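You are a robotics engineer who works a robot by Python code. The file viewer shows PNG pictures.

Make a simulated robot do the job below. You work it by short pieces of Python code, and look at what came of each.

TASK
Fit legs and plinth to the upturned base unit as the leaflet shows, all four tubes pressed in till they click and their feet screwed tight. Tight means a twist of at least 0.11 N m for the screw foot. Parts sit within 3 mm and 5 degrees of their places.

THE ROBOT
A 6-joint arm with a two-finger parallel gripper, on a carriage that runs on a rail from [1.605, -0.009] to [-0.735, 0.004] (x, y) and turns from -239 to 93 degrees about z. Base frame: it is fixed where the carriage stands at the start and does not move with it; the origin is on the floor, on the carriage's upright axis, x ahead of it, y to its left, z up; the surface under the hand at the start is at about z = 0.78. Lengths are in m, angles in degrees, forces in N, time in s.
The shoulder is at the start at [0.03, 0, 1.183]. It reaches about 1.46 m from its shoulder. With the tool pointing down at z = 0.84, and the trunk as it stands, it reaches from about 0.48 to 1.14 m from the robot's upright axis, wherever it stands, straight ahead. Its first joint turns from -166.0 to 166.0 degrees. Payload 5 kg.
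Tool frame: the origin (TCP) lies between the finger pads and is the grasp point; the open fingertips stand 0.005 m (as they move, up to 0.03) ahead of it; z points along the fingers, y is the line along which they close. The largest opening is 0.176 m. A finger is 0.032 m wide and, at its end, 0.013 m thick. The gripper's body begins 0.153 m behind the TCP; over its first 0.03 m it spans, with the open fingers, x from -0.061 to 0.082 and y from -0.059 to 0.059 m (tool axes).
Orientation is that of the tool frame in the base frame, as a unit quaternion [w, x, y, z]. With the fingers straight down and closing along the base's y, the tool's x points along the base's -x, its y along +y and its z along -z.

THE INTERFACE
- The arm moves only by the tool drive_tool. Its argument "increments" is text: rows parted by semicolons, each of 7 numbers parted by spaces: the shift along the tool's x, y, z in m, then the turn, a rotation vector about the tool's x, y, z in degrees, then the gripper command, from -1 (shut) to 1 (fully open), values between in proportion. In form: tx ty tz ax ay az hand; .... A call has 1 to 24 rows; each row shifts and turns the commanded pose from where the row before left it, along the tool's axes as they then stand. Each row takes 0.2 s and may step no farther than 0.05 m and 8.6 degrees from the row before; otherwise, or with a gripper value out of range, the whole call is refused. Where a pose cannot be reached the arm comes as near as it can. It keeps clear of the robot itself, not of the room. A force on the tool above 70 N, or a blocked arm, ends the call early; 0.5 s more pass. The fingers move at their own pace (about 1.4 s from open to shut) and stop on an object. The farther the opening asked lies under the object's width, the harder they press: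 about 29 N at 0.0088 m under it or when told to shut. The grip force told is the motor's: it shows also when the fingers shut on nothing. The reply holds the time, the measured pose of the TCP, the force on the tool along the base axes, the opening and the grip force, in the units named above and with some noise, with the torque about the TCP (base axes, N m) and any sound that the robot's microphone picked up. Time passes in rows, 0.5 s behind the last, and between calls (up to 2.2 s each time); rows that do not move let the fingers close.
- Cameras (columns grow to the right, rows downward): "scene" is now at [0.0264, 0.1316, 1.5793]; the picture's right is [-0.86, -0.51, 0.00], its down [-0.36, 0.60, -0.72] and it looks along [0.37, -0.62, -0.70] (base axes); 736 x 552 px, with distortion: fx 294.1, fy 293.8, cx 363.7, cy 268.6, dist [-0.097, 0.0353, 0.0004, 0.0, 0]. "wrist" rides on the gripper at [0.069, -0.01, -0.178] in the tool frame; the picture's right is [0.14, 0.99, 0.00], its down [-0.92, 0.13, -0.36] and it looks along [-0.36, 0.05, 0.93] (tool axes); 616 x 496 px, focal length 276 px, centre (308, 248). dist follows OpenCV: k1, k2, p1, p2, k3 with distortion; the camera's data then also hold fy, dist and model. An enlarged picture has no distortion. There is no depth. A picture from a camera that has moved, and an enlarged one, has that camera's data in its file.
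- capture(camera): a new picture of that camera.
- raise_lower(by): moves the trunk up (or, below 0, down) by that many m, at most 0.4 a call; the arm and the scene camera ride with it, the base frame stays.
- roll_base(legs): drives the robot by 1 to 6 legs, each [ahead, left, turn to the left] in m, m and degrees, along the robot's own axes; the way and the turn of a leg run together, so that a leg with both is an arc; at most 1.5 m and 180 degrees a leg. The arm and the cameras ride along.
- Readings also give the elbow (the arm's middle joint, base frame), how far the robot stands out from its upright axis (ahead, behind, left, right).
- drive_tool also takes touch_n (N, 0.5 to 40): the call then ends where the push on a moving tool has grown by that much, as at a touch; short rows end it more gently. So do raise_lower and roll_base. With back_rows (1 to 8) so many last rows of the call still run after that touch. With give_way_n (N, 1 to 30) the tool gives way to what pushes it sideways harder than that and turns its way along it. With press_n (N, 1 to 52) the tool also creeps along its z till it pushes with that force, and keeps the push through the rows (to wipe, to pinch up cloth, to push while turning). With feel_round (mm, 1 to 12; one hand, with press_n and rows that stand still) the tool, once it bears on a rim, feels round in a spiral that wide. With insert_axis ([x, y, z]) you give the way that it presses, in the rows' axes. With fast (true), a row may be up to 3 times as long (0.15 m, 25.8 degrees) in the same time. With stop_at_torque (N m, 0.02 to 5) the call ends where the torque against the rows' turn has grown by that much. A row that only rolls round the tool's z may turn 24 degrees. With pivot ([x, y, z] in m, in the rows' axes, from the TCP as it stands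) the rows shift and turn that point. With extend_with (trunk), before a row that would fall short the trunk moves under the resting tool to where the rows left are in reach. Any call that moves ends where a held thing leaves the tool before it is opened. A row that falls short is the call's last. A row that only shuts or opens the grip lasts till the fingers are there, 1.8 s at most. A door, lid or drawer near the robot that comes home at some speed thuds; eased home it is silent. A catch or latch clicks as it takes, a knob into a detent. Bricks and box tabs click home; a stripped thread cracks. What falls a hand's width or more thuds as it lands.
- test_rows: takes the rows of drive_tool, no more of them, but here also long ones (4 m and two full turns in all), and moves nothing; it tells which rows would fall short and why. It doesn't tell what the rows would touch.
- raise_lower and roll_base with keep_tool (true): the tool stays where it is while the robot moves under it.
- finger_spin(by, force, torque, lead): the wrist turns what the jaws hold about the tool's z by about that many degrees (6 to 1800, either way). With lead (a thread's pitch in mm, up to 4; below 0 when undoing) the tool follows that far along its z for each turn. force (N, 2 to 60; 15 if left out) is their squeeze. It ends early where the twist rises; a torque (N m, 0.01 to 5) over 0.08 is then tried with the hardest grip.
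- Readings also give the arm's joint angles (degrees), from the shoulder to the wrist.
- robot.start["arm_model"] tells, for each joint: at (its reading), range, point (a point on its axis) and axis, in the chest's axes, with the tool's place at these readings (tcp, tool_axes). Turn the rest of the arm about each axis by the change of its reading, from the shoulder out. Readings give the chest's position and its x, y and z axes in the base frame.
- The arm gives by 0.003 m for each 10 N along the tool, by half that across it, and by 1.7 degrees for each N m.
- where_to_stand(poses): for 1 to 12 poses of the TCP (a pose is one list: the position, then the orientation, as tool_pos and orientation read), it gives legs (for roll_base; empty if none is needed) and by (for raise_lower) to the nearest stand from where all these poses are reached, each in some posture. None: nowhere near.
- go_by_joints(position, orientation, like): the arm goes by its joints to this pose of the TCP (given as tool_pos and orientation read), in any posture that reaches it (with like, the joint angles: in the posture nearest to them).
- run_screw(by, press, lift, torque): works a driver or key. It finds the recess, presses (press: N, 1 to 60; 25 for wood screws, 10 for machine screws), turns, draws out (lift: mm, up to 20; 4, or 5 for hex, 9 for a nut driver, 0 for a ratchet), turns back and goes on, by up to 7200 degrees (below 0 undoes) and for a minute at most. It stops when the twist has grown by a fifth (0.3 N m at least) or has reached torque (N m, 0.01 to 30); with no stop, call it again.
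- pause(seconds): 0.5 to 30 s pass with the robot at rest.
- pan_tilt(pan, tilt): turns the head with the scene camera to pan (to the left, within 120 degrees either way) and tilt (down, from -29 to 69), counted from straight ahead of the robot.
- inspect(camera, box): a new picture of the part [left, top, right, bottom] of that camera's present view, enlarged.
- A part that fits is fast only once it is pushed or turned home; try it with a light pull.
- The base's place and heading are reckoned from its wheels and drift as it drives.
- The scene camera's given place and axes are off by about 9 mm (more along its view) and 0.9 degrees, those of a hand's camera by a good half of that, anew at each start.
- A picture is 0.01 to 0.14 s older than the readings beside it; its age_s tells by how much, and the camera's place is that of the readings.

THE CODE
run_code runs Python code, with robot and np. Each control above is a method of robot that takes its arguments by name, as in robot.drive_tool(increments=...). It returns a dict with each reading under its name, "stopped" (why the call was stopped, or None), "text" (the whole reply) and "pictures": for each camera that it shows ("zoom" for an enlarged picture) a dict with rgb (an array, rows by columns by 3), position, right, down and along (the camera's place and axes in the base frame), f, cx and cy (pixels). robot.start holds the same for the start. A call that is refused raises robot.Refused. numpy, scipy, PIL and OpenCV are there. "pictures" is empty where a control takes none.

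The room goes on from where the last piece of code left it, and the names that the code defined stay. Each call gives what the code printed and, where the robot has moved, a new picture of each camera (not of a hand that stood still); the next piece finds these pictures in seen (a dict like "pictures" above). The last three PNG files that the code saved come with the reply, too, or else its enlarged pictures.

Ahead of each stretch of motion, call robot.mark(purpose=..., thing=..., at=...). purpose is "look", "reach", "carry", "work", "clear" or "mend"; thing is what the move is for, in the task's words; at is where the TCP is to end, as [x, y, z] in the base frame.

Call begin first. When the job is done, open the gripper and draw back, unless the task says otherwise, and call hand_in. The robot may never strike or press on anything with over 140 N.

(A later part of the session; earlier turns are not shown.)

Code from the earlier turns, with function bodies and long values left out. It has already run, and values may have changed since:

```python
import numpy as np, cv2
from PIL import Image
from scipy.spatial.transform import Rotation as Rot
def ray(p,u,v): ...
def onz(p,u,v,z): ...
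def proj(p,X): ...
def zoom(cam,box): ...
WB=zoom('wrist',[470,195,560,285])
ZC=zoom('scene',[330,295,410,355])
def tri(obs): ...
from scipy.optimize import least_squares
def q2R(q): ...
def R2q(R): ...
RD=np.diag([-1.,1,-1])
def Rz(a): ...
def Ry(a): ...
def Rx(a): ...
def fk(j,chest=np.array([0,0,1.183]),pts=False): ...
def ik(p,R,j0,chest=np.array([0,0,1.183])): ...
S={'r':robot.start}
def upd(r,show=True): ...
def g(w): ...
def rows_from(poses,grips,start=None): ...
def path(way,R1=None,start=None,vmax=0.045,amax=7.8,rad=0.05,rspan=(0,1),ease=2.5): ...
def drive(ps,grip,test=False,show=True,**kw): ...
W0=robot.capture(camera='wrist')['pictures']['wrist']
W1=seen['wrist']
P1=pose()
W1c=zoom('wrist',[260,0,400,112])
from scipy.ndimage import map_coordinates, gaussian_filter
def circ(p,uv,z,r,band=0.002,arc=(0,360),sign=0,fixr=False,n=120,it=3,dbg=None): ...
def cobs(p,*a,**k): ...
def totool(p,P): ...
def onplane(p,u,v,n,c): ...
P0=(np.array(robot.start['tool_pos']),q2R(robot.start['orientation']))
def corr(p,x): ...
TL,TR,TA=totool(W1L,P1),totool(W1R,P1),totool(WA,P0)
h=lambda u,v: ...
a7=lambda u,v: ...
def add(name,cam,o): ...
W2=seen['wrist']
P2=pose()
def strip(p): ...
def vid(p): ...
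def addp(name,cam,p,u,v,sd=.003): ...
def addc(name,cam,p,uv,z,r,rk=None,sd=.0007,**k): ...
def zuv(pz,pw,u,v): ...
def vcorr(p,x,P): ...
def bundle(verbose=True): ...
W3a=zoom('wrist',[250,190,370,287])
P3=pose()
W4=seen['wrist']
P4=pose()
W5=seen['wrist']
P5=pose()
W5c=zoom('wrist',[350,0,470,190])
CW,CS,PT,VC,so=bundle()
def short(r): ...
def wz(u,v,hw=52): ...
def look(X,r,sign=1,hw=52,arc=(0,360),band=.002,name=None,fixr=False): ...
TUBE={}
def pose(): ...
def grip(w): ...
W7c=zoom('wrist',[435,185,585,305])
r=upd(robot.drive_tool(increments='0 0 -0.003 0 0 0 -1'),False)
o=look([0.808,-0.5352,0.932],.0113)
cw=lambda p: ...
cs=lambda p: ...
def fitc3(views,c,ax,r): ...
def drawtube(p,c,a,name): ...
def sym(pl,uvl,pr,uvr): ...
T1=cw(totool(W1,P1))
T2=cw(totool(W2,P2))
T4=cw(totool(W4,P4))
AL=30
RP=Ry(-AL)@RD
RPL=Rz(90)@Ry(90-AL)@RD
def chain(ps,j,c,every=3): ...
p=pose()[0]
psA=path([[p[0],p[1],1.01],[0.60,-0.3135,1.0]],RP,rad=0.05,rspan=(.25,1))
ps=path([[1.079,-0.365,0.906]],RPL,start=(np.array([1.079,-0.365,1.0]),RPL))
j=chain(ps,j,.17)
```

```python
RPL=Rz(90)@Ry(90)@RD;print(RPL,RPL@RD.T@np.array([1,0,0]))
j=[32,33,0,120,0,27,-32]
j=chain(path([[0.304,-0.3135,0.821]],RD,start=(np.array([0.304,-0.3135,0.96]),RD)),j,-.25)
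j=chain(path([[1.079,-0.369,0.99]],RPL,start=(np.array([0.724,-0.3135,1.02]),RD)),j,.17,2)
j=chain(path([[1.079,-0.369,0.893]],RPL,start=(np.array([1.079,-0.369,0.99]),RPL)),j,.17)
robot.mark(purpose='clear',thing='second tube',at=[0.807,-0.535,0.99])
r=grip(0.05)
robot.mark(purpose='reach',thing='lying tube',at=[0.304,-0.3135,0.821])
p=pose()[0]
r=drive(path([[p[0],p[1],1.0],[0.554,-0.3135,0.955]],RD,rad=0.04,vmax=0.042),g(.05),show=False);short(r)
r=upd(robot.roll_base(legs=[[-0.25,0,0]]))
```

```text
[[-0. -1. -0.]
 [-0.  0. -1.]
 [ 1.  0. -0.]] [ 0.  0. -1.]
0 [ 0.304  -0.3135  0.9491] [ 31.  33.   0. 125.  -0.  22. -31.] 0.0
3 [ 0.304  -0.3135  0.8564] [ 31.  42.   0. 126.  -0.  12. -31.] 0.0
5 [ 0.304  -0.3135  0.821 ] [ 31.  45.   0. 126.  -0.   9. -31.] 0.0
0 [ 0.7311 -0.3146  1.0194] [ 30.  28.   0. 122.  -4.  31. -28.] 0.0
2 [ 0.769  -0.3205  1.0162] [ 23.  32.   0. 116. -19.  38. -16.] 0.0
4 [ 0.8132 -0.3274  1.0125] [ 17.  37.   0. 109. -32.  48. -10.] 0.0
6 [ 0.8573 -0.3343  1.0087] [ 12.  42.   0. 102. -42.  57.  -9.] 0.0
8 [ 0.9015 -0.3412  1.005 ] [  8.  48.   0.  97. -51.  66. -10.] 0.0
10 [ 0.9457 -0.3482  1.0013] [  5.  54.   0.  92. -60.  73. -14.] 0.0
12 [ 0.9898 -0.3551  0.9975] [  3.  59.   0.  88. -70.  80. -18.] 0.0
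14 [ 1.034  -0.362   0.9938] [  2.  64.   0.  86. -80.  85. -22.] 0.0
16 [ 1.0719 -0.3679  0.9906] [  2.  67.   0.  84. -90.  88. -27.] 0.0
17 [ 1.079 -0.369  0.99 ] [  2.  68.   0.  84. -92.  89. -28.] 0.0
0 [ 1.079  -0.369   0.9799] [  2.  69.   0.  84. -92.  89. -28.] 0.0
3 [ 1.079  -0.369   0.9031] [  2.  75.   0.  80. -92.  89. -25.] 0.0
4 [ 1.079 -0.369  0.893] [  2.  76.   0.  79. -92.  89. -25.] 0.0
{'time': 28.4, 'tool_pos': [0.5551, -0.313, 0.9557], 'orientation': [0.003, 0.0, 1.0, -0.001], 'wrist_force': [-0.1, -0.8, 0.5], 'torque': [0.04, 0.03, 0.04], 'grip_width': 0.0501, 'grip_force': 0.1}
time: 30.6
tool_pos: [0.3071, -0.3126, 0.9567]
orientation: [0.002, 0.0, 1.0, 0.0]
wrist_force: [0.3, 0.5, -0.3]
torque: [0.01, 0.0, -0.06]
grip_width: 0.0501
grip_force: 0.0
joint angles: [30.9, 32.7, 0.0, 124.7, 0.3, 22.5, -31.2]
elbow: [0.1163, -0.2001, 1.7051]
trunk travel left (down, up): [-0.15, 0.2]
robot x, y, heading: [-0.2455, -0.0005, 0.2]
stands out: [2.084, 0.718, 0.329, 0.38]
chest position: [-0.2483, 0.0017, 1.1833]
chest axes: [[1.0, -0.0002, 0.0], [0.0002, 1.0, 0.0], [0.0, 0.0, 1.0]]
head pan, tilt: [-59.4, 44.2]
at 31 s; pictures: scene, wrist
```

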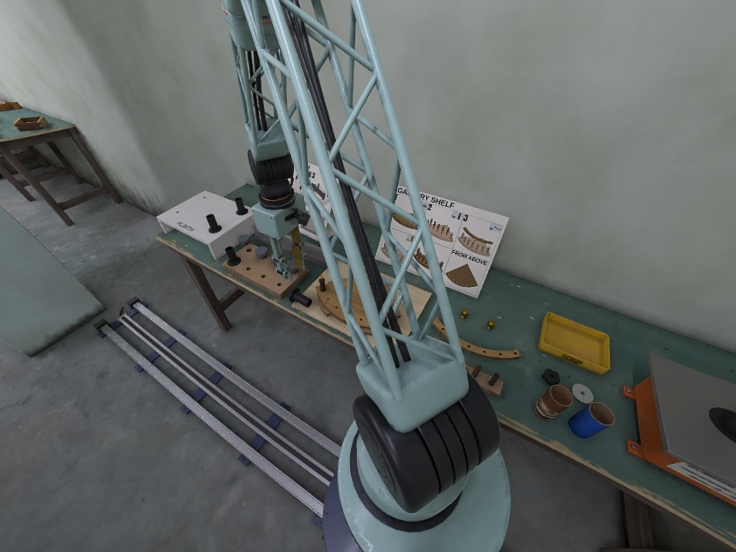

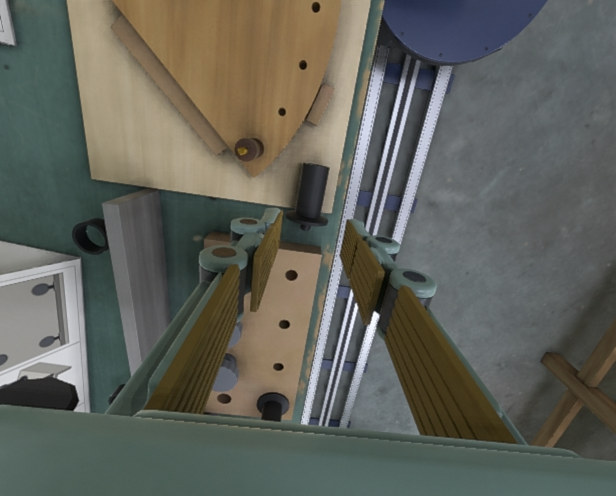

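```python
print(look(PT['rh'],.0084,band=.004),PT['rh']);print(look([.4884,-.3231,.8068],.0084,band=.004))
W8=cw(zoom('wrist',[258,152,368,240]));P8=pose()
def edgefit(views,x0,prior,bands=(8,5,3,2),dbg=None):
    """views: (picture, model) ; model(x,p) gives 3D curves (lists of points) that should lie on edges"""
    x=np.array(x0,float);ims=[gaussian_filter(np.sqrt(p['rgb'].astype(float)),(0.8,0.8,0)) for p,m in views]
    for band in bands:
        D=[]
        for (p,m),im in zip(views,ims):
            for ci,C in enumerate(m(x,p)):
                q=proj(p,C);t=np.gradient(q,axis=0);n=np.stack([t[:,1],-t[:,0]],1);n/=np.linalg.norm(n,axis=1)[:,None]
                s=np.linspace(-band,band,41);E=[];ok=[]
                for qi,ni in zip(q,n):
                    L=qi+np.outer(s,ni);good=L.min()>1 and L[:,0].max()<im.shape[1]-2 and L[:,1].max()<im.shape[0]-2
                    v=np.stack([map_coordinates(im[...,c],[L[:,1],L[:,0]],order=1) for c in range(3)],1)
                    gr=np.linalg.norm(np.gradient(v,axis=0),axis=1);E.append(L[np.argmax(gr)]);ok.append(good)
                D.append((np.array(E),n,np.array(ok)))
        def f(x):
            res=[(x-x0)/prior];i=0
            for p,m in views:
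                for C in m(x,p):
                    E,n,ok=D[i];i+=1;res.append((((proj(p,C)-E)*n).sum(1)*ok)/2.0)
            return np.concatenate(res)
        so=least_squares(f,x,loss='cauchy',f_scale=0.7,x_scale=prior);x=so.x
    if dbg:
        for (p,m),nm in zip(views,dbg):
            d=p['rgb'].copy()
            for C in m(x,p): cv2.polylines(d,[np.round(proj(p,C)*16).astype(np.int32)],False,(255,60,60),1,cv2.LINE_AA,4)
            Image.fromarray(d).save(nm)
    return x,np.median(np.abs(so.fun[len(x):]))*2
def tubeframe(x):
    a=np.array([1,x[3],x[4]]);a/=np.linalg.norm(a);e1=np.cross([0,0,1],a);e1/=np.linalg.norm(e1);return x[:3],a,e1,np.cross(a,e1)
def ring(c,a,e1,e2,off,r,a0,a1,n=25):
    t=np.radians(np.linspace(a0,a1,n));return c+a*off+r*(np.outer(np.cos(t),e1)+np.outer(np.sin(t),e2))
def sides(p,c,a,r,o0,o1,n=20):
    v=np.array(p['position'])-c;v-=a*(v@a);d=np.linalg.norm(v);v/=d;w=np.cross(a,v);k=r/d
    return [c+np.outer(np.linspace(o0,o1,n),a)+r*(k*v+s*np.sqrt(1-k*k)*w) for s in(1,-1)]
def m8(x,p):
    F=tubeframe(x);return sides(p,F[0],F[1],.016,-.064,-.014)+[ring(*F,-.066,.016,15,165),ring(*F,0,x[6],5,175),ring(*F,-x[5],x[6],5,175)]
def mC(x,p):
    F=tubeframe(x);return sides(p,F[0],F[1],.016,-.064,-.014)+[ring(*F,-.066,.016,0,360),ring(*F,0,x[6],-20,130)]
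def m1(x,p):
    F=tubeframe(x);return sides(p,F[0],F[1],.016,-.055,-.014)+[ring(*F,0,x[6],185,355),ring(*F,-x[5],x[6],5,175)]
xt,e=edgefit([(W8,m8)],np.array([.331,-.3135,.804,-.02,0,.005,.0268]),np.array([.005,.005,.003,.05,.02,.001,.0005]),bands=(16,8,5,3),dbg=['a.png']);print(xt,e)
xt2,e=edgefit([(cw(W1c),m1)],np.array([.331,-.3135,.804,-.02,0,.005,.0268]),np.array([.005,.005,.003,.05,.02,.001,.0005]),bands=(10,8,5,3),dbg=['b.png']);print(xt2,e)
```

```text
(array([ 0.409 , -0.3232,  0.8068]), np.float64(0.00837), np.float64(0.042)) [ 0.4084 -0.3228  0.8068]
(array([ 0.4888, -0.3237,  0.8068]), np.float64(0.00834), np.float64(0.041))
[ 0.3314 -0.3141  0.8035 -0.0319  0.0309  0.0038  0.0268] 0.37739078136677334
[ 0.3307 -0.314   0.804  -0.03    0.0289  0.004   0.0267] 0.1820292126256326
at 31 s; pictures: a.png, b.png
```

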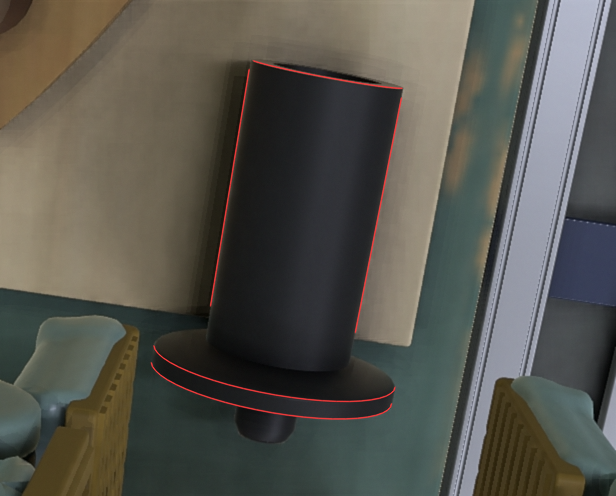

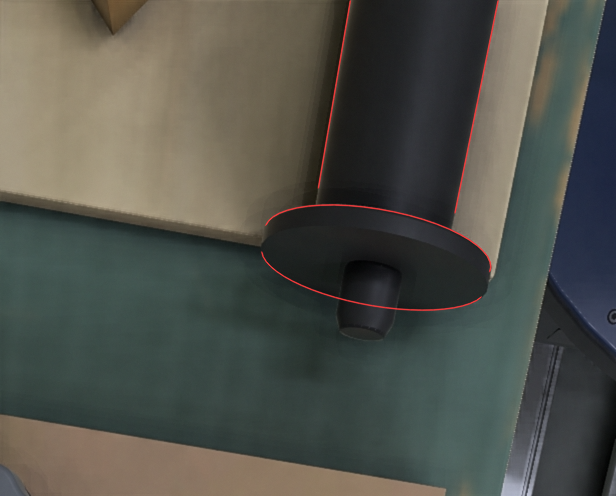

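```python
c,a,e1,e2=tubeframe(xt)
RG=np.stack([-a,e1,-e2],1);print(RG,np.linalg.det(RG))
PG=c-0.027*a+0.0185*e2;print(PG)
r=drive(path([PG+[0,0,0.06],PG],RG,vmax=0.028,rspan=(0,.6)),g(.05));S['R']=RG
W9=cw(zoom('wrist',[250,165,380,270]));S9=zoom('scene',[265,255,345,320])
```

```text
[[-0.999   0.0319  0.0309]
 [ 0.0319  0.9995 -0.001 ]
 [-0.0309 -0.     -0.9995]] 1.0000000000000002
[ 0.3038 -0.3133  0.8212]
time: 32.6
tool_pos: [0.3035, -0.3118, 0.819]
orientation: [0.017, 0.017, 1.0, 0.002]
wrist_force: [0.2, -0.6, -0.2]
torque: [0.0, -0.01, 0.01]
grip_width: 0.0501
grip_force: 0.1
joint angles: [31.6, 44.8, 0.0, 127.1, 10.1, 6.5, -39.7]
elbow: [0.197, -0.254, 1.6135]
joints allow a turn about the tool's z of: [210.0, -140.0]
trunk travel left (down, up): [-0.15, 0.2]
robot x, y, heading: [-0.2459, -0.0005, 0.2]
stands out: [2.084, 0.717, 0.329, 0.38]
chest position: [-0.2488, 0.0017, 1.1833]
chest axes: [[1.0, -0.0002, 0.0001], [0.0002, 1.0, 0.0], [-0.0001, 0.0, 1.0]]
head pan, tilt: [-59.4, 44.2]
at 33 s; pictures: scene, wrist, 105_zoom.png, 106_zoom.png
```

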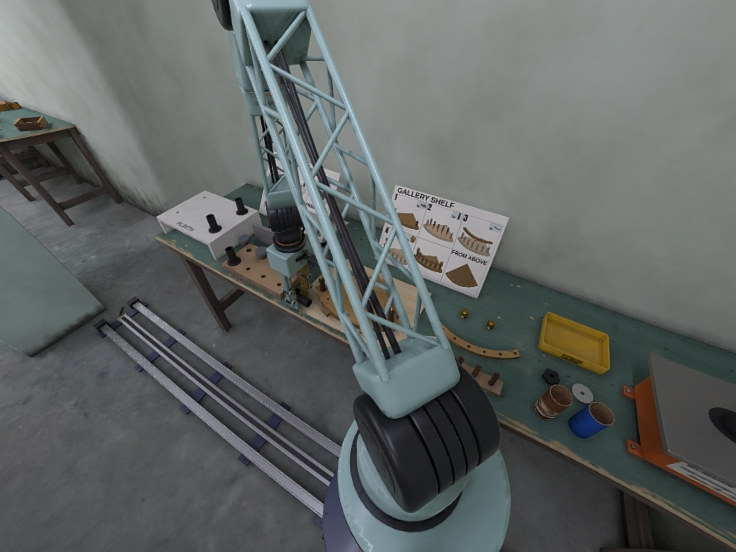

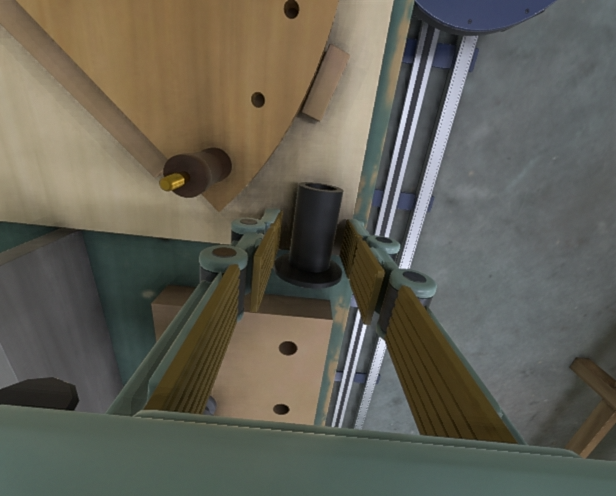

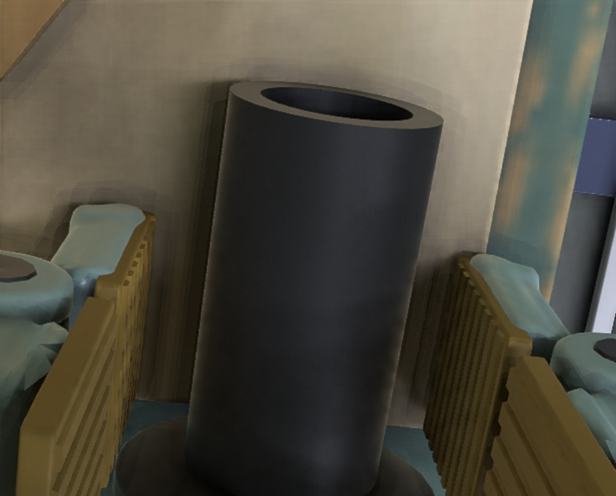

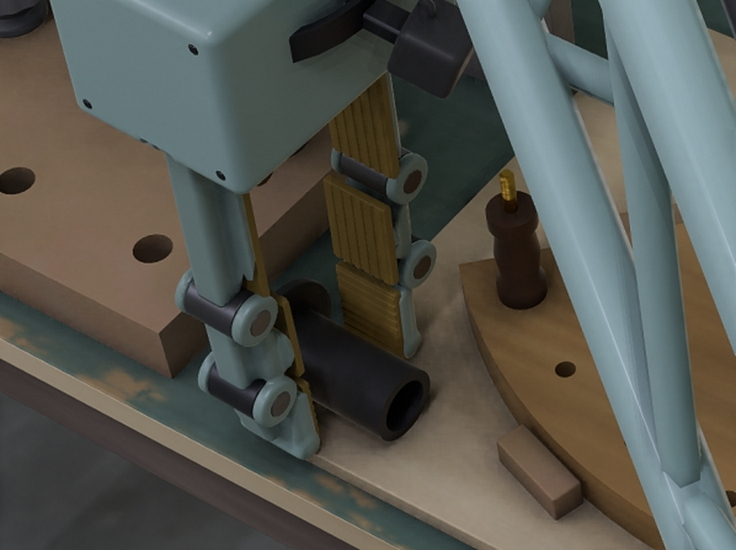

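```python
r=upd(robot.drive_tool(increments='0 -0.0008 -0.0012 0 0 0 -1; 0 0 0 0 0 0 -1; 0 0 0 0 0 0 -1'),False);short(r)
def inhand(x0,dbg='a.png'):
    w=zoom('wrist',[250,175,390,295]);Pm=(np.array(S['r']['tool_pos']),q2R(S['r']['orientation']))
    T=cw(totool(w,Pm));T=dict(T)
    for k in('position','right','down','along'): T[k]=RD@T[k]      # as if the tool stood at RD, TCP at the origin
    def m(x,p):
        F=tubeframe(x);return sides(p,F[0],F[1],.016,-.064,-.045)+[ring(*F,-.066,.016,0,360,50),ring(*F,-.066,.0113,0,360,50),ring(*F,0,x[6],45,135),ring(*F,-x[5],x[6],45,135)]
    return edgefit([(T,m)],x0,np.array([.003,.001,.002,.01,.03,.0002,.0002]),bands=(10,7,5,3),dbg=[dbg])
xh,e=inhand(np.array([.0275,0,-.017,0,0,.004,.0268]));print(xh,e)
```

```text
{'time': 33.2, 'tool_pos': [0.305, -0.3126, 0.8211], 'orientation': [0.018, 0.018, 1.0, 0.001], 'wrist_force': [-0.3, -0.2, 1.6], 'mean force': [-0.4, -0.2, 0.92], 'torque': [-0.03, 0.03, -0.01], 'grip_width': 0.0309, 'grip_force': 28.5}
[ 0.0265 -0.0006 -0.0087  0.0056  0.154  -0.      0.0218] 0.7893409423578025
at 33 s; pictures: scene, wrist, a.png
```

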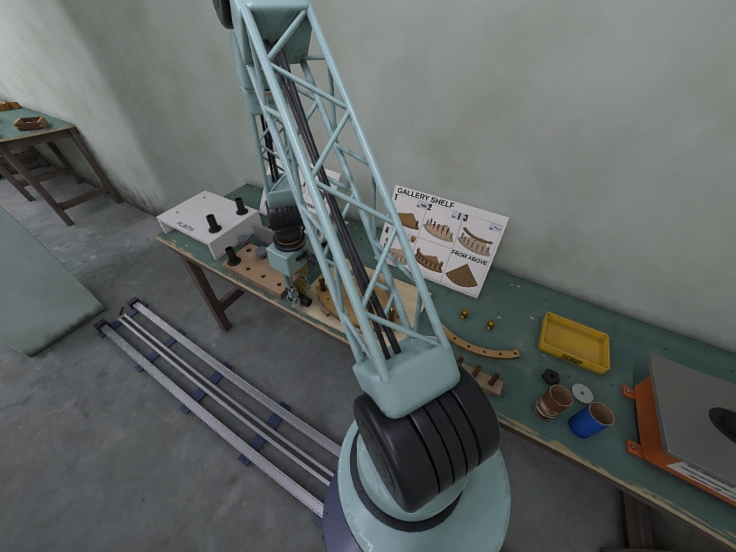

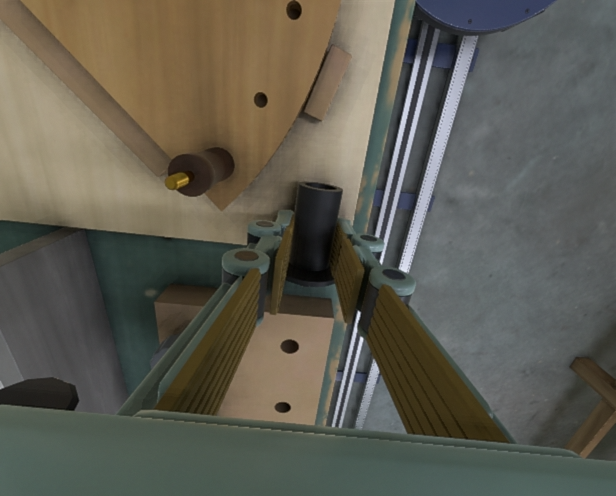

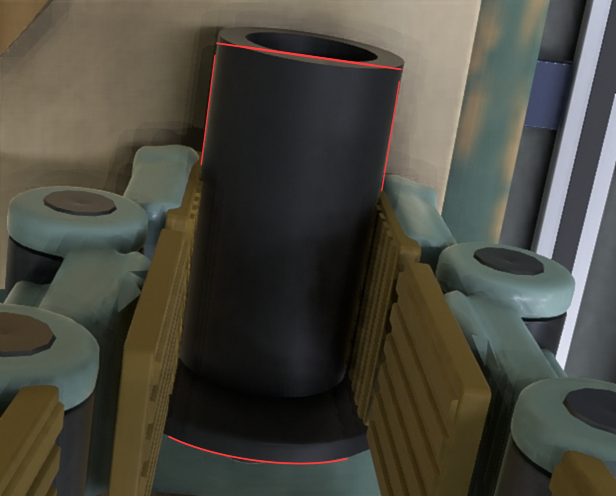

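```python
def inhand(x0,dbg='a.png',bands=(6,4,3,2)):
    w=zoom('wrist',[250,175,390,295]);Pm=(np.array(S['r']['tool_pos']),q2R(S['r']['orientation']))
    T=dict(cw(totool(w,Pm)))
    for k in('position','right','down','along'): T[k]=RD@T[k]
    def m(x,p):
        F=tubeframe(x);return sides(p,F[0],F[1],.016,-.064,-.045)+[ring(*F,-x[7],.016,0,360,50),ring(*F,-x[7],.0113,0,360,50),ring(*F,0,x[6],55,125),ring(*F,-x[5],x[6],55,125)]
    return edgefit([(T,m)],x0,np.array([.003,.001,.002,.01,.03,.0001,.0001,.001]),bands=bands,dbg=[dbg])
for x0 in ([.0255,-.0004,-.017,0,0,.004,.0268,.066],[.026,-.0004,-.0175,0,0,.004,.0268,.067]):
    xh,e=inhand(np.array(x0));print(xh,e)
```

```text
[ 0.0256 -0.0009 -0.0184 -0.0004 -0.0072  0.0039  0.0268  0.0662] 0.23854336713019697
[ 0.0256 -0.0009 -0.0184  0.0002 -0.0069  0.0039  0.0268  0.0662] 0.2533380107016346
at 33 s; pictures: a.png
```

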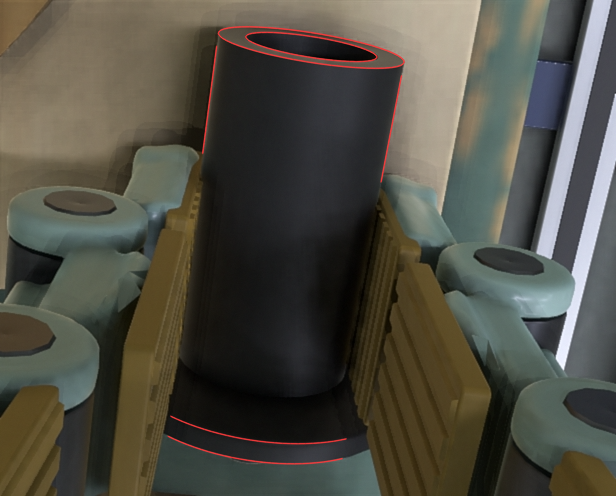

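```python
robot.mark(purpose='carry',thing='third tube (the lying one)',at=[1.08,-0.368,0.892])
p=pose()[0]
r=drive(path([[p[0],p[1],1.0]],RD,vmax=0.04,rspan=(.3,1)),-1,show=False);S['R']=RD;short(r)
r=upd(robot.roll_base(legs=[[0.42,0,0]]))
```

```text
{'time': 35.1, 'tool_pos': [0.3018, -0.3131, 0.9991], 'orientation': [0.001, 0.001, 1.0, 0.001], 'wrist_force': [0.0, -0.3, -1.3], 'torque': [0.01, 0.04, -0.04], 'grip_width': 0.0309, 'grip_force': 28.8}
time: 37.9
tool_pos: [0.7192, -0.3174, 1.0004]
orientation: [0.002, 0.002, 1.0, 0.001]
wrist_force: [-0.2, 1.5, 0.3]
torque: [-0.09, -0.02, 0.0]
grip_width: 0.0309
grip_force: 28.9
joint angles: [31.3, 28.8, 0.0, 123.9, 0.5, 27.2, -31.5]
elbow: [0.499, -0.1823, 1.7301]
trunk travel left (down, up): [-0.15, 0.2]
robot x, y, heading: [0.1688, -0.0053, 0.0]
stands out: [1.666, 1.135, 0.33, 0.383]
chest position: [0.1691, -0.0013, 1.1827]
chest axes: [[1.0, -0.0008, 0.0001], [0.0008, 1.0, -0.0004], [-0.0001, 0.0004, 1.0]]
head pan, tilt: [-59.4, 44.2]
at 38 s; pictures: scene, wrist
```

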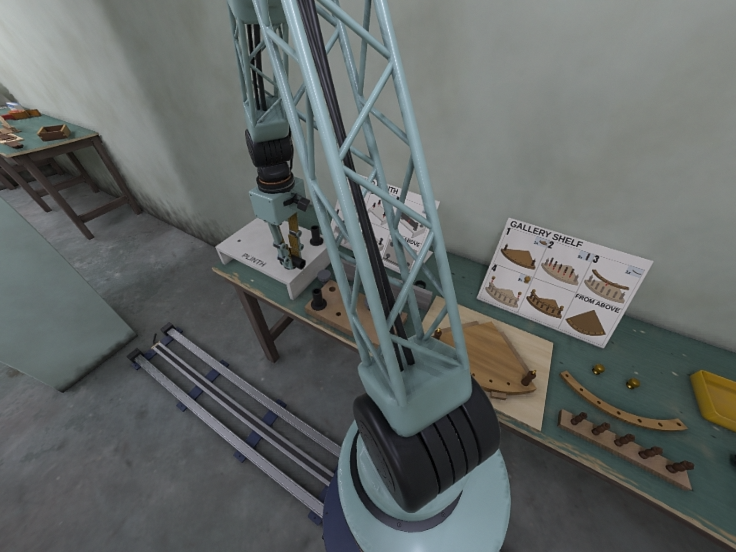

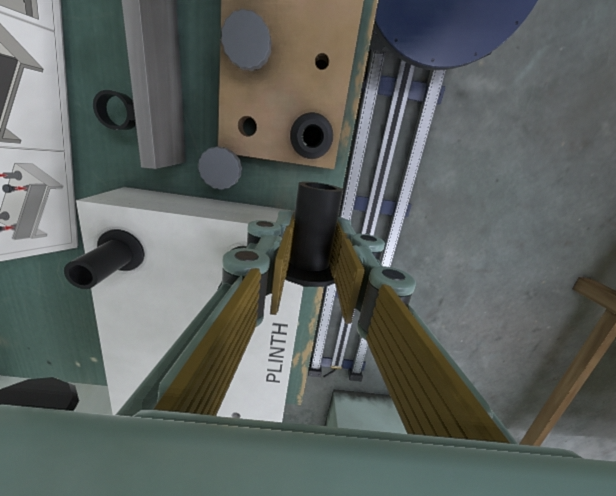

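```python
print('t1',look(PT['t1'],.0113,band=.004),PT['t1']);print('fh',look(PT['fh'],.0118,band=.004),PT['fh']);print('rack t2',look([.5686,-.3235,.8068],.0084,band=.004))
print('BL',look(TUBE['BL'],.0113,band=.004),TUBE['BL'])
W10=cw(zoom('wrist',[190,370,290,450]));W10p=cw(zoom('wrist',[85,70,215,175]));W10f=cw(zoom('wrist',[175,115,285,205]))
print('FR',circ(W10,zuv(W10,cw(seen['wrist']),236,415),.8659,.0075,sign=1,arc=(90,270),band=.004,fixr=True),PT['hFR'])
S10=cs(zoom('scene',[210,215,300,285]))
print(inhand(xh))
Image.fromarray(W10['rgb']).save('b.png');Image.fromarray(S10['rgb']).save('c.png')
```

```text
t1 (array([ 0.6484, -0.3249,  0.8726]), np.float64(0.01135), np.float64(0.044)) [ 0.6487 -0.324   0.8726]
fh (array([ 0.6478, -0.4053,  0.8067]), np.float64(0.01186), np.float64(0.042)) [ 0.6483 -0.4042  0.8067]
rack t2 (array([ 0.5683, -0.3247,  0.8068]), np.float64(0.00838), np.float64(0.041))
BL (array([ 0.8079, -0.5369,  0.932 ]), np.float64(0.01149), np.float64(0.044)) [ 0.8093 -0.5347  0.932 ]
FR (array([ 1.0777, -0.3876,  0.8659]), 0.0075, np.float64(0.048)) [ 1.081  -0.3869  0.8659]
(array([ 0.0281,  0.0008, -0.0206, -0.0021, -0.0036,  0.004 ,  0.0268,
        0.0666]), np.float64(0.39529913862596155))
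at 38 s; pictures: a.png, b.png, c.png
```

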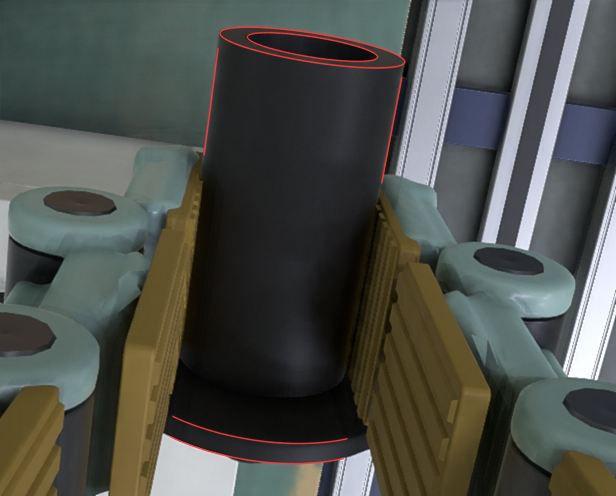

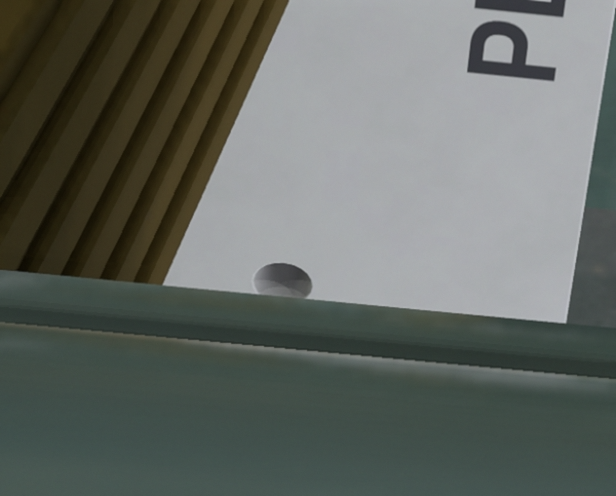

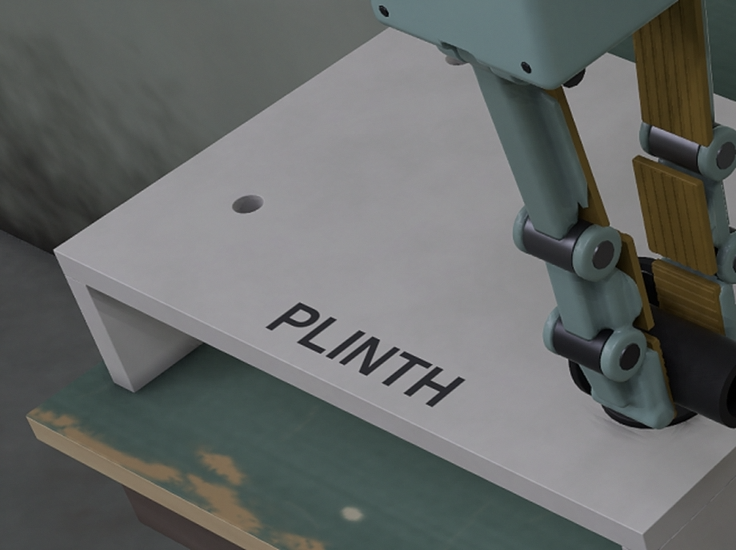

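```python
Ts=[totool(a,b) for a,b in((W0,P0),(W1,P1),(W2,P2),(W4,P4),(W5,P5),(W3a,P3))]
MP=np.mean([t['position'] for t in Ts],0);MR=Rot.from_matrix([np.stack([t['right'],t['down'],t['along']],1) for t in Ts]).mean().as_matrix()
print(MP,np.std([t['position'] for t in Ts],0))
def campose(w=None):
    w=w or robot.capture(camera='wrist')['pictures']['wrist']
    R=Rot.from_matrix(np.stack([w['right'],w['down'],w['along']],1)@MR.T).as_matrix();return np.array(w['position'])-R@MP,R
def intool(w):
    q=dict(w);q['position']=MP;q['right'],q['down'],q['along']=MR.T;return cw(q)
def pose():
    p,R=campose()
    if np.degrees(Rot.from_matrix(R@S['R'].T).magnitude())<0.45: R=S['R']
    return p,R
def inhand(x0,dbg='a.png',bands=(6,4,3,2)):
    T=intool(zoom('wrist',[250,175,390,295]))
    for k in('position','right','down','along'): T[k]=RD@T[k]
    def m(x,p):
        F=tubeframe(x);return sides(p,F[0],F[1],.016,-.064,-.045)+[ring(*F,-x[7],.016,0,360,50),ring(*F,-x[7],.0113,0,360,50),ring(*F,0,x[6],55,125),ring(*F,-x[5],x[6],55,125)]
    return edgefit([(T,m)],x0,np.array([.003,.001,.002,.01,.03,.0001,.0001,.001]),bands=bands,dbg=[dbg])
xh,e=inhand(xh);print(xh,e,campose())
HFR=np.array([1.0783,-0.3872,0.8659])
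tgt=HFR-RPL@(RD@xh[:3]);print('seated TCP',tgt)
ps=path([[0.95,-0.345,1.01],tgt+[0,0,0.11],tgt+[0,0,0.05]],RPL,rad=0.05,rspan=(0.03,.85))
drive(ps,-1,test=True)
r=drive(ps,-1);S['R']=RPL
```

```text
[ 0.0692 -0.0096 -0.1775] [0.0005 0.0004 0.0004]
[ 0.0269  0.0002 -0.02    0.0007 -0.0069  0.004   0.0268  0.0664] 0.30207359164284575 (array([ 0.7203, -0.3167,  0.9999]), array([[-1.    ,  0.0058,  0.0038],
       [ 0.0057,  1.    , -0.0012],
       [-0.0038, -0.0012, -1.    ]]))
seated TCP [ 1.0785 -0.3672  0.8928]
19 every row is in reach
time: 42.1
tool_pos: [1.078, -0.3684, 0.944]
orientation: [0.501, 0.497, -0.5, 0.503]
wrist_force: [-0.4, 0.5, -0.2]
torque: [-0.03, 0.0, 0.04]
grip_width: 0.0309
grip_force: 28.3
joint angles: [2.2, 71.7, 0.0, 82.0, -92.1, 89.4, -26.0]
elbow: [0.8261, -0.0259, 1.3441]
joints allow a turn about the tool's z of: [190.0, -140.0]
trunk travel left (down, up): [-0.15, 0.2]
robot x, y, heading: [0.1693, -0.0054, -0.1]
stands out: [1.666, 1.136, 0.329, 0.395]
chest position: [0.1696, -0.0018, 1.1827]
chest axes: [[1.0, -0.0009, 0.0001], [0.0009, 1.0, 0.0], [-0.0001, 0.0, 1.0]]
head pan, tilt: [-59.4, 44.2]
at 42 s; pictures: scene, wrist, a.png
```

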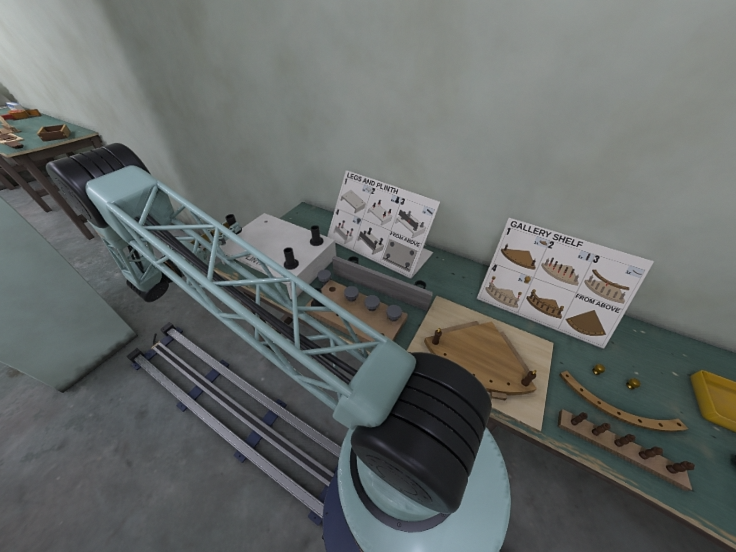

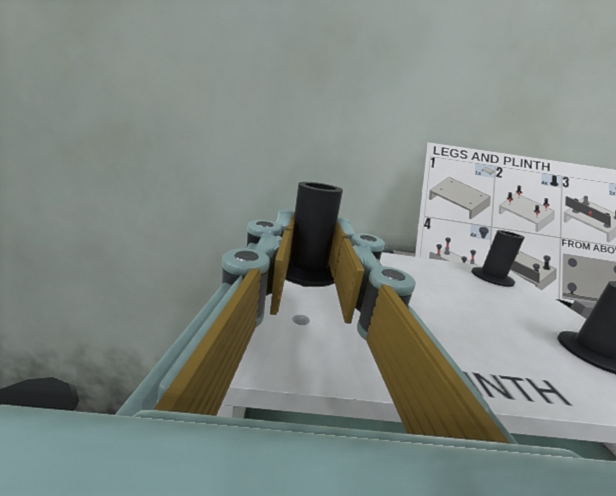

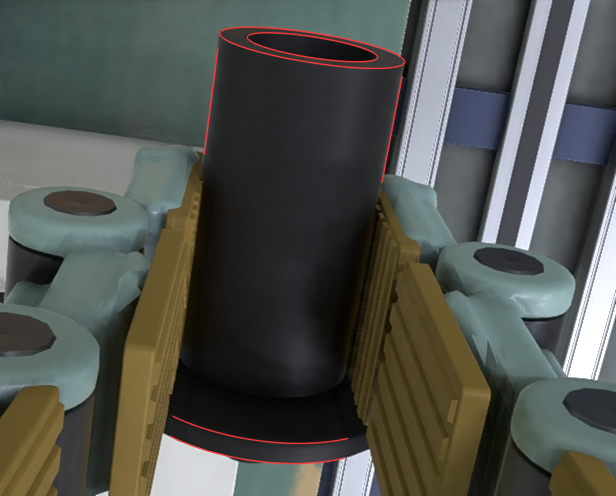

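```python
def rel():
    pc,Rc=campose();x,e=inhand(xh);F=tubeframe(x)
    c=pc+Rc@(RD@F[0]);a=Rc@(RD@F[1]);print('tcp',pc,S['r']['tool_pos'],'flange',c,'axis',a,'peg tip',c+.013*a,'at surface',c+a*(0.8659-c[2])/a[2]);return c,a
c,a=rel()
for z in(.8649,.8659,.8669): print(look([*HFR[:2],z],.0075,name='b',band=.003))
print('BL',look(TUBE['BL']-[0,0,0],.016,sign=1,band=.004,arc=(200,340),fixr=True,name='c'))
```

```text
tcp [ 1.0799 -0.3671  0.9448] [1.078, -0.3684, 0.944] flange [ 1.0801 -0.3875  0.9179] axis [ 0.0039 -0.0129 -0.9999] peg tip [ 1.0801 -0.3876  0.905 ] at surface [ 1.0803 -0.3882  0.8659]
(array([ 1.0796, -0.3844,  0.8649]), np.float64(0.0072), np.float64(0.382))
(array([ 1.0803, -0.3837,  0.8659]), np.float64(0.00724), np.float64(0.365))
(array([ 1.0777, -0.3872,  0.8669]), np.float64(0.00683), np.float64(0.482))
BL (array([ 0.809, -0.538,  0.932]), 0.016, np.float64(0.718))
at 42 s; pictures: a.png, b.png, c.png
```

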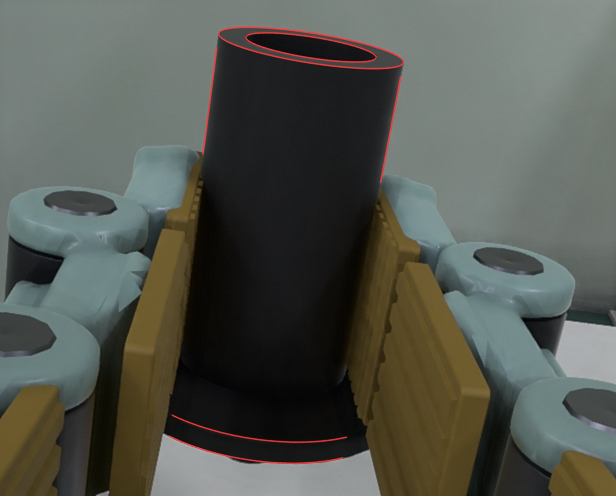

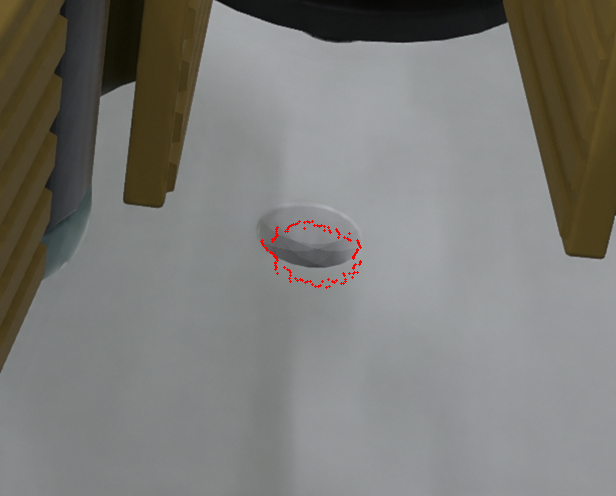

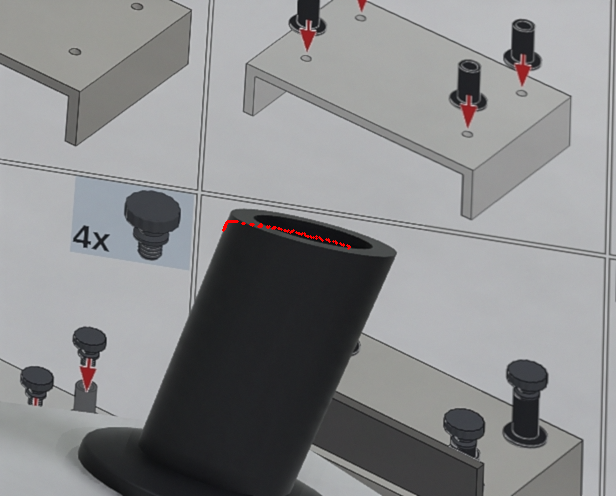

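```python
uFL=tri([(cw(W5c),305,449),(cw(W7c),585,59)]);print('unit FL corner',uFL,onz(cw(W5c),305,449,.8659),onz(cw(W7c),585,59,.8659))
print('front edge',[onz(W10,*uv,.8659) for uv in[(567,320),(614,10)]],onz(S10,54,250,.8659),onz(S10,643,530,.8659),onz(S10,247,204,.8659))
A1=cw(zoom('wrist',[250,280,354,364]));A2=cw(zoom('wrist',[450,215,554,299]));A3=cw(zoom('wrist',[512,275,616,385]));A4=cw(zoom('wrist',[215,345,415,435]))
Image.fromarray(np.vstack([np.hstack([A1['rgb'],A2['rgb']]),np.hstack([A3['rgb'],A4['rgb']])])).save('a.png')
```

```text
unit FL corner (array([ 0.7535, -0.3094,  0.8669]), [np.float64(0.5), np.float64(0.5)]) [ 0.7541 -0.3091  0.8659] [ 0.7531 -0.3085  0.8659]
front edge [array([ 1.0815, -0.3126,  0.8659]), array([ 0.973 , -0.3124,  0.8659])] [ 1.1344 -0.3127  0.8659] [ 0.7553 -0.3126  0.8659] [ 1.0797 -0.3867  0.8659]
at 42 s; pictures: a.png
```

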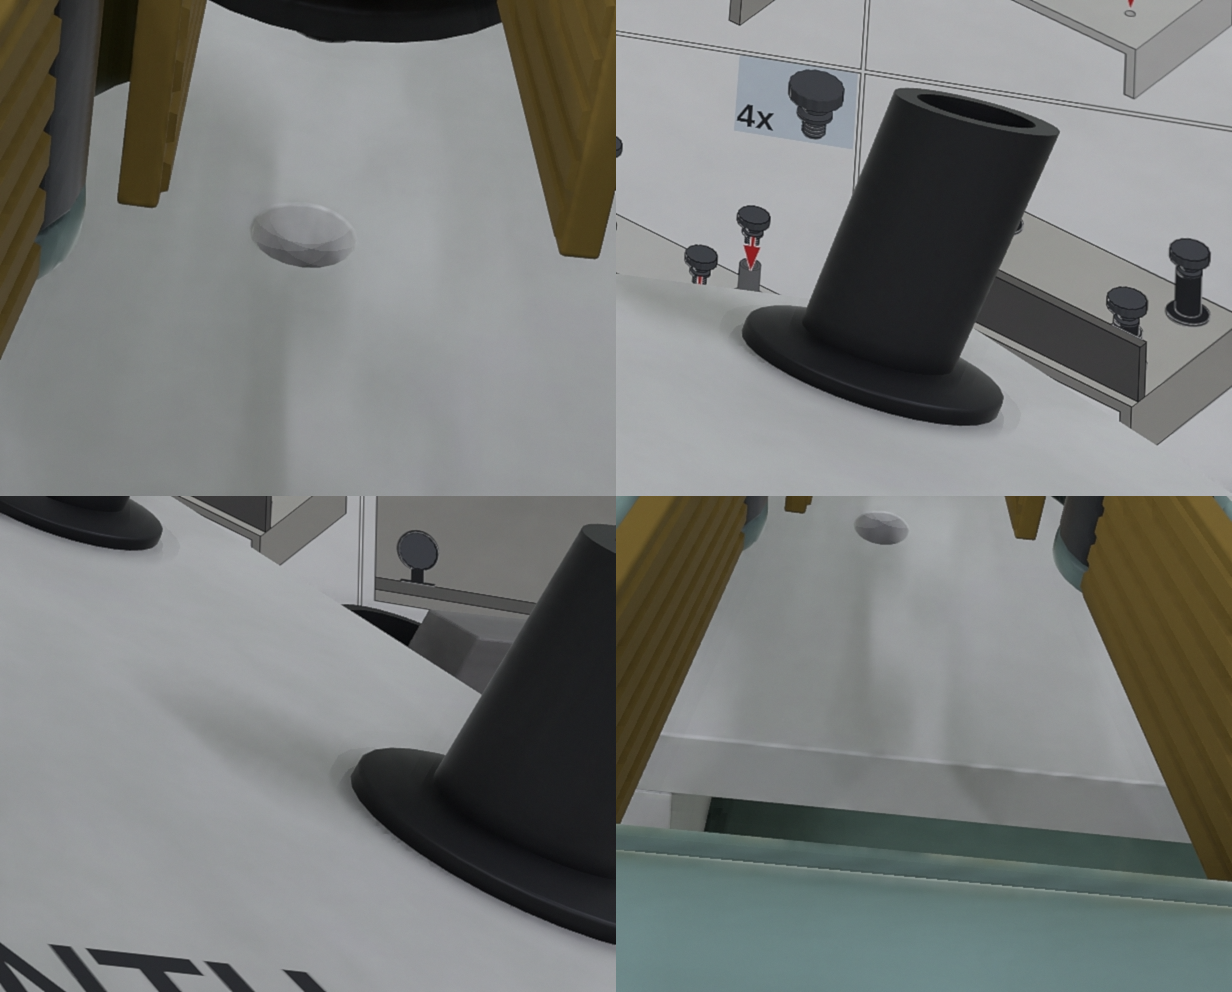

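```python
def U(x,P): return (Rot.from_rotvec(x[3:6]).as_matrix()@(np.atleast_2d(P)-[.27,0,0]).T).T+x[:3]
ex,ey,ez=np.eye(3)
def lring(c,r,a0,a1,n=30): return ring(np.array(c,float),ez,ex,ey,0,r,a0,a1,n)
def mA1(x,p): return [U(x,lring([.27,0,0],.00756,0,180,40))]
def mtube(c0):
    def m(x,p):
        c=U(x,c0)[0];a=Rot.from_rotvec(x[3:6]).as_matrix()@ez
        return sides(p,c,a,.016,.02,.06)+[U(x,lring(np.array(c0)+[0,0,.0663],.016,150,330)),U(x,lring(c0,.0268,-20,130))]
    return m
def mA3(x,p): return [U(x,lring([0,0,0],.0268,-20,90)),U(x,lring([0,0,.004],.0268,-110,-40))]
def mA4(x,p): return [U(x,np.stack([np.linspace(.225,.30,30),np.full(30,.075),np.zeros(30)],1))]
# first guess from a few picked points
def f(x):
    return np.r_[(proj(A1,U(x,[.27,0,0]))[0]-(302.5,235.5))/2,(proj(A2,U(x,[0,-.15,.0663]))[0]-(360,112))/2,(onplane(A4,300,263,ez,x[2])[1]-U(x,[.26,.075,0])[0][1])/.0005,(x[3:6]-[0,0,-.007])/.004]
s=least_squares(f,[1.08,-.388,.868,0,0,-.007]);print(s.x,s.fun)
xu,e=edgefit([(A1,mA1),(A2,mtube([0,-.15,0])),(A3,mA3),(A4,mA4)],s.x,np.array([.003,.003,.003,.004,.004,.004]),bands=(8,5,3,3),dbg=['a.png','b.png','c.png','d.png']);print(xu,np.degrees(xu[3:]),e)
print('flange',c,'axis',a,'tip',c+.013*a)
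Image.fromarray(np.vstack([np.hstack([np.array(Image.open(n)) for n in('a.png','b.png')]),np.hstack([np.array(Image.open(n)) for n in('c.png','d.png')])])).save('e.png')
import os
for n in 'abcd': os.remove(n+'.png')
```

```text
[ 1.0787 -0.3896  0.8681 -0.0009  0.0026 -0.0046] [-0.0685 -0.2222  0.1091  0.3011 -0.0377 -0.216   0.6568  0.5983]
[ 1.0787 -0.3878  0.8695  0.0028  0.002   0.0004] [0.161  0.1144 0.0257] 0.5678268735226637
flange [ 1.0801 -0.3875  0.9179] axis [ 0.0039 -0.0129 -0.9999] tip [ 1.0801 -0.3876  0.905 ]
at 42 s; pictures: e.png
```

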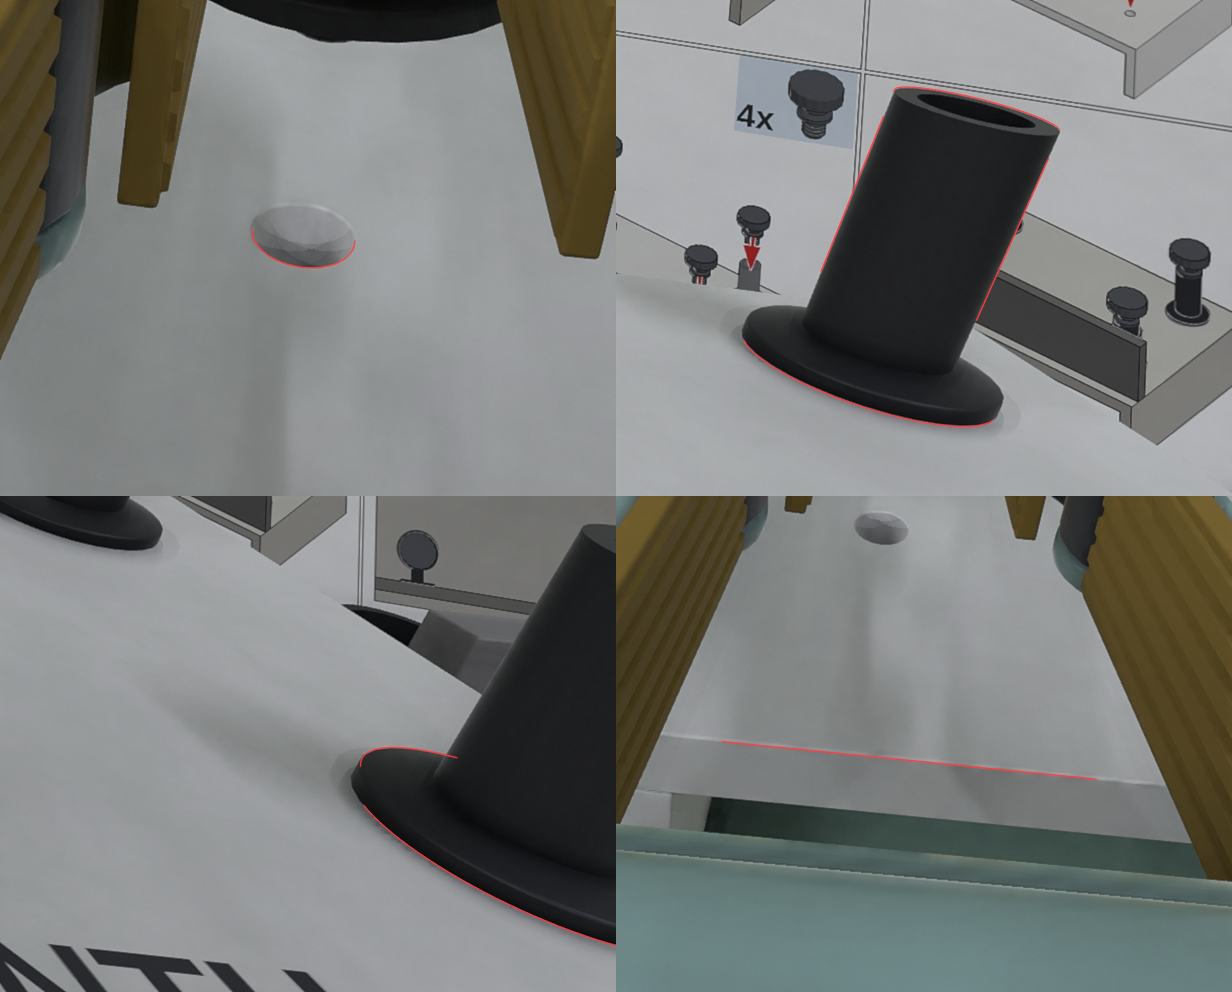

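```python
r=upd(robot.drive_tool(increments='-0.008 0.0005 0.0002 0 0 0 -1; -0.014 0.0007 0.0003 0 0 0 -1; -0.008 0.0002 0.0001 0 0 0 -1'),False);short(r)
robot.mark(purpose='work',thing='third tube (the lying one)',at=[1.077,-0.369,0.895])
r=upd(robot.drive_tool(increments='; '.join(['-0.004 0 0 0 0 0 -1']*6),touch_n=13))
print(inhand(xh))
```

```text
{'time': 43.2, 'tool_pos': [1.0763, -0.3696, 0.9156], 'orientation': [-0.5, -0.499, 0.501, -0.5], 'wrist_force': [0.4, -0.2, 0.6], 'torque': [0.03, 0.0, 0.01], 'grip_width': 0.0309, 'grip_force': 28.8}
time: 45.2
tool_pos: [1.0777, -0.3708, 0.8962]
orientation: [0.501, 0.499, -0.499, 0.501]
wrist_force: [-1.1, -2.7, 2.3]
torque: [0.03, -0.03, 0.01]
grip_width: 0.0309
grip_force: 28.6
joint angles: [2.3, 75.5, 0.0, 79.6, -92.1, 89.2, -24.9]
elbow: [0.839, -0.0259, 1.3044]
joints allow a turn about the tool's z of: [190.0, -140.0]
trunk travel left (down, up): [-0.15, 0.2]
robot x, y, heading: [0.1693, -0.0054, -0.1]
stands out: [1.665, 1.136, 0.329, 0.397]
chest position: [0.1699, -0.0009, 1.1827]
chest axes: [[1.0, -0.0009, 0.0001], [0.0009, 1.0, 0.0001], [-0.0001, -0.0001, 1.0]]
head pan, tilt: [-59.4, 44.2]
heard: snap
stopped in row 6: the force on the tool changed by as much as was asked; the commanded pose now lies on the row's line, as far along as the tool got
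(array([ 0.0271,  0.0001, -0.0202,  0.0022,  0.0015,  0.0035,  0.0268,
        0.0665]), np.float64(0.2416531743257535))
at 45 s; pictures: scene, wrist, a.png
```

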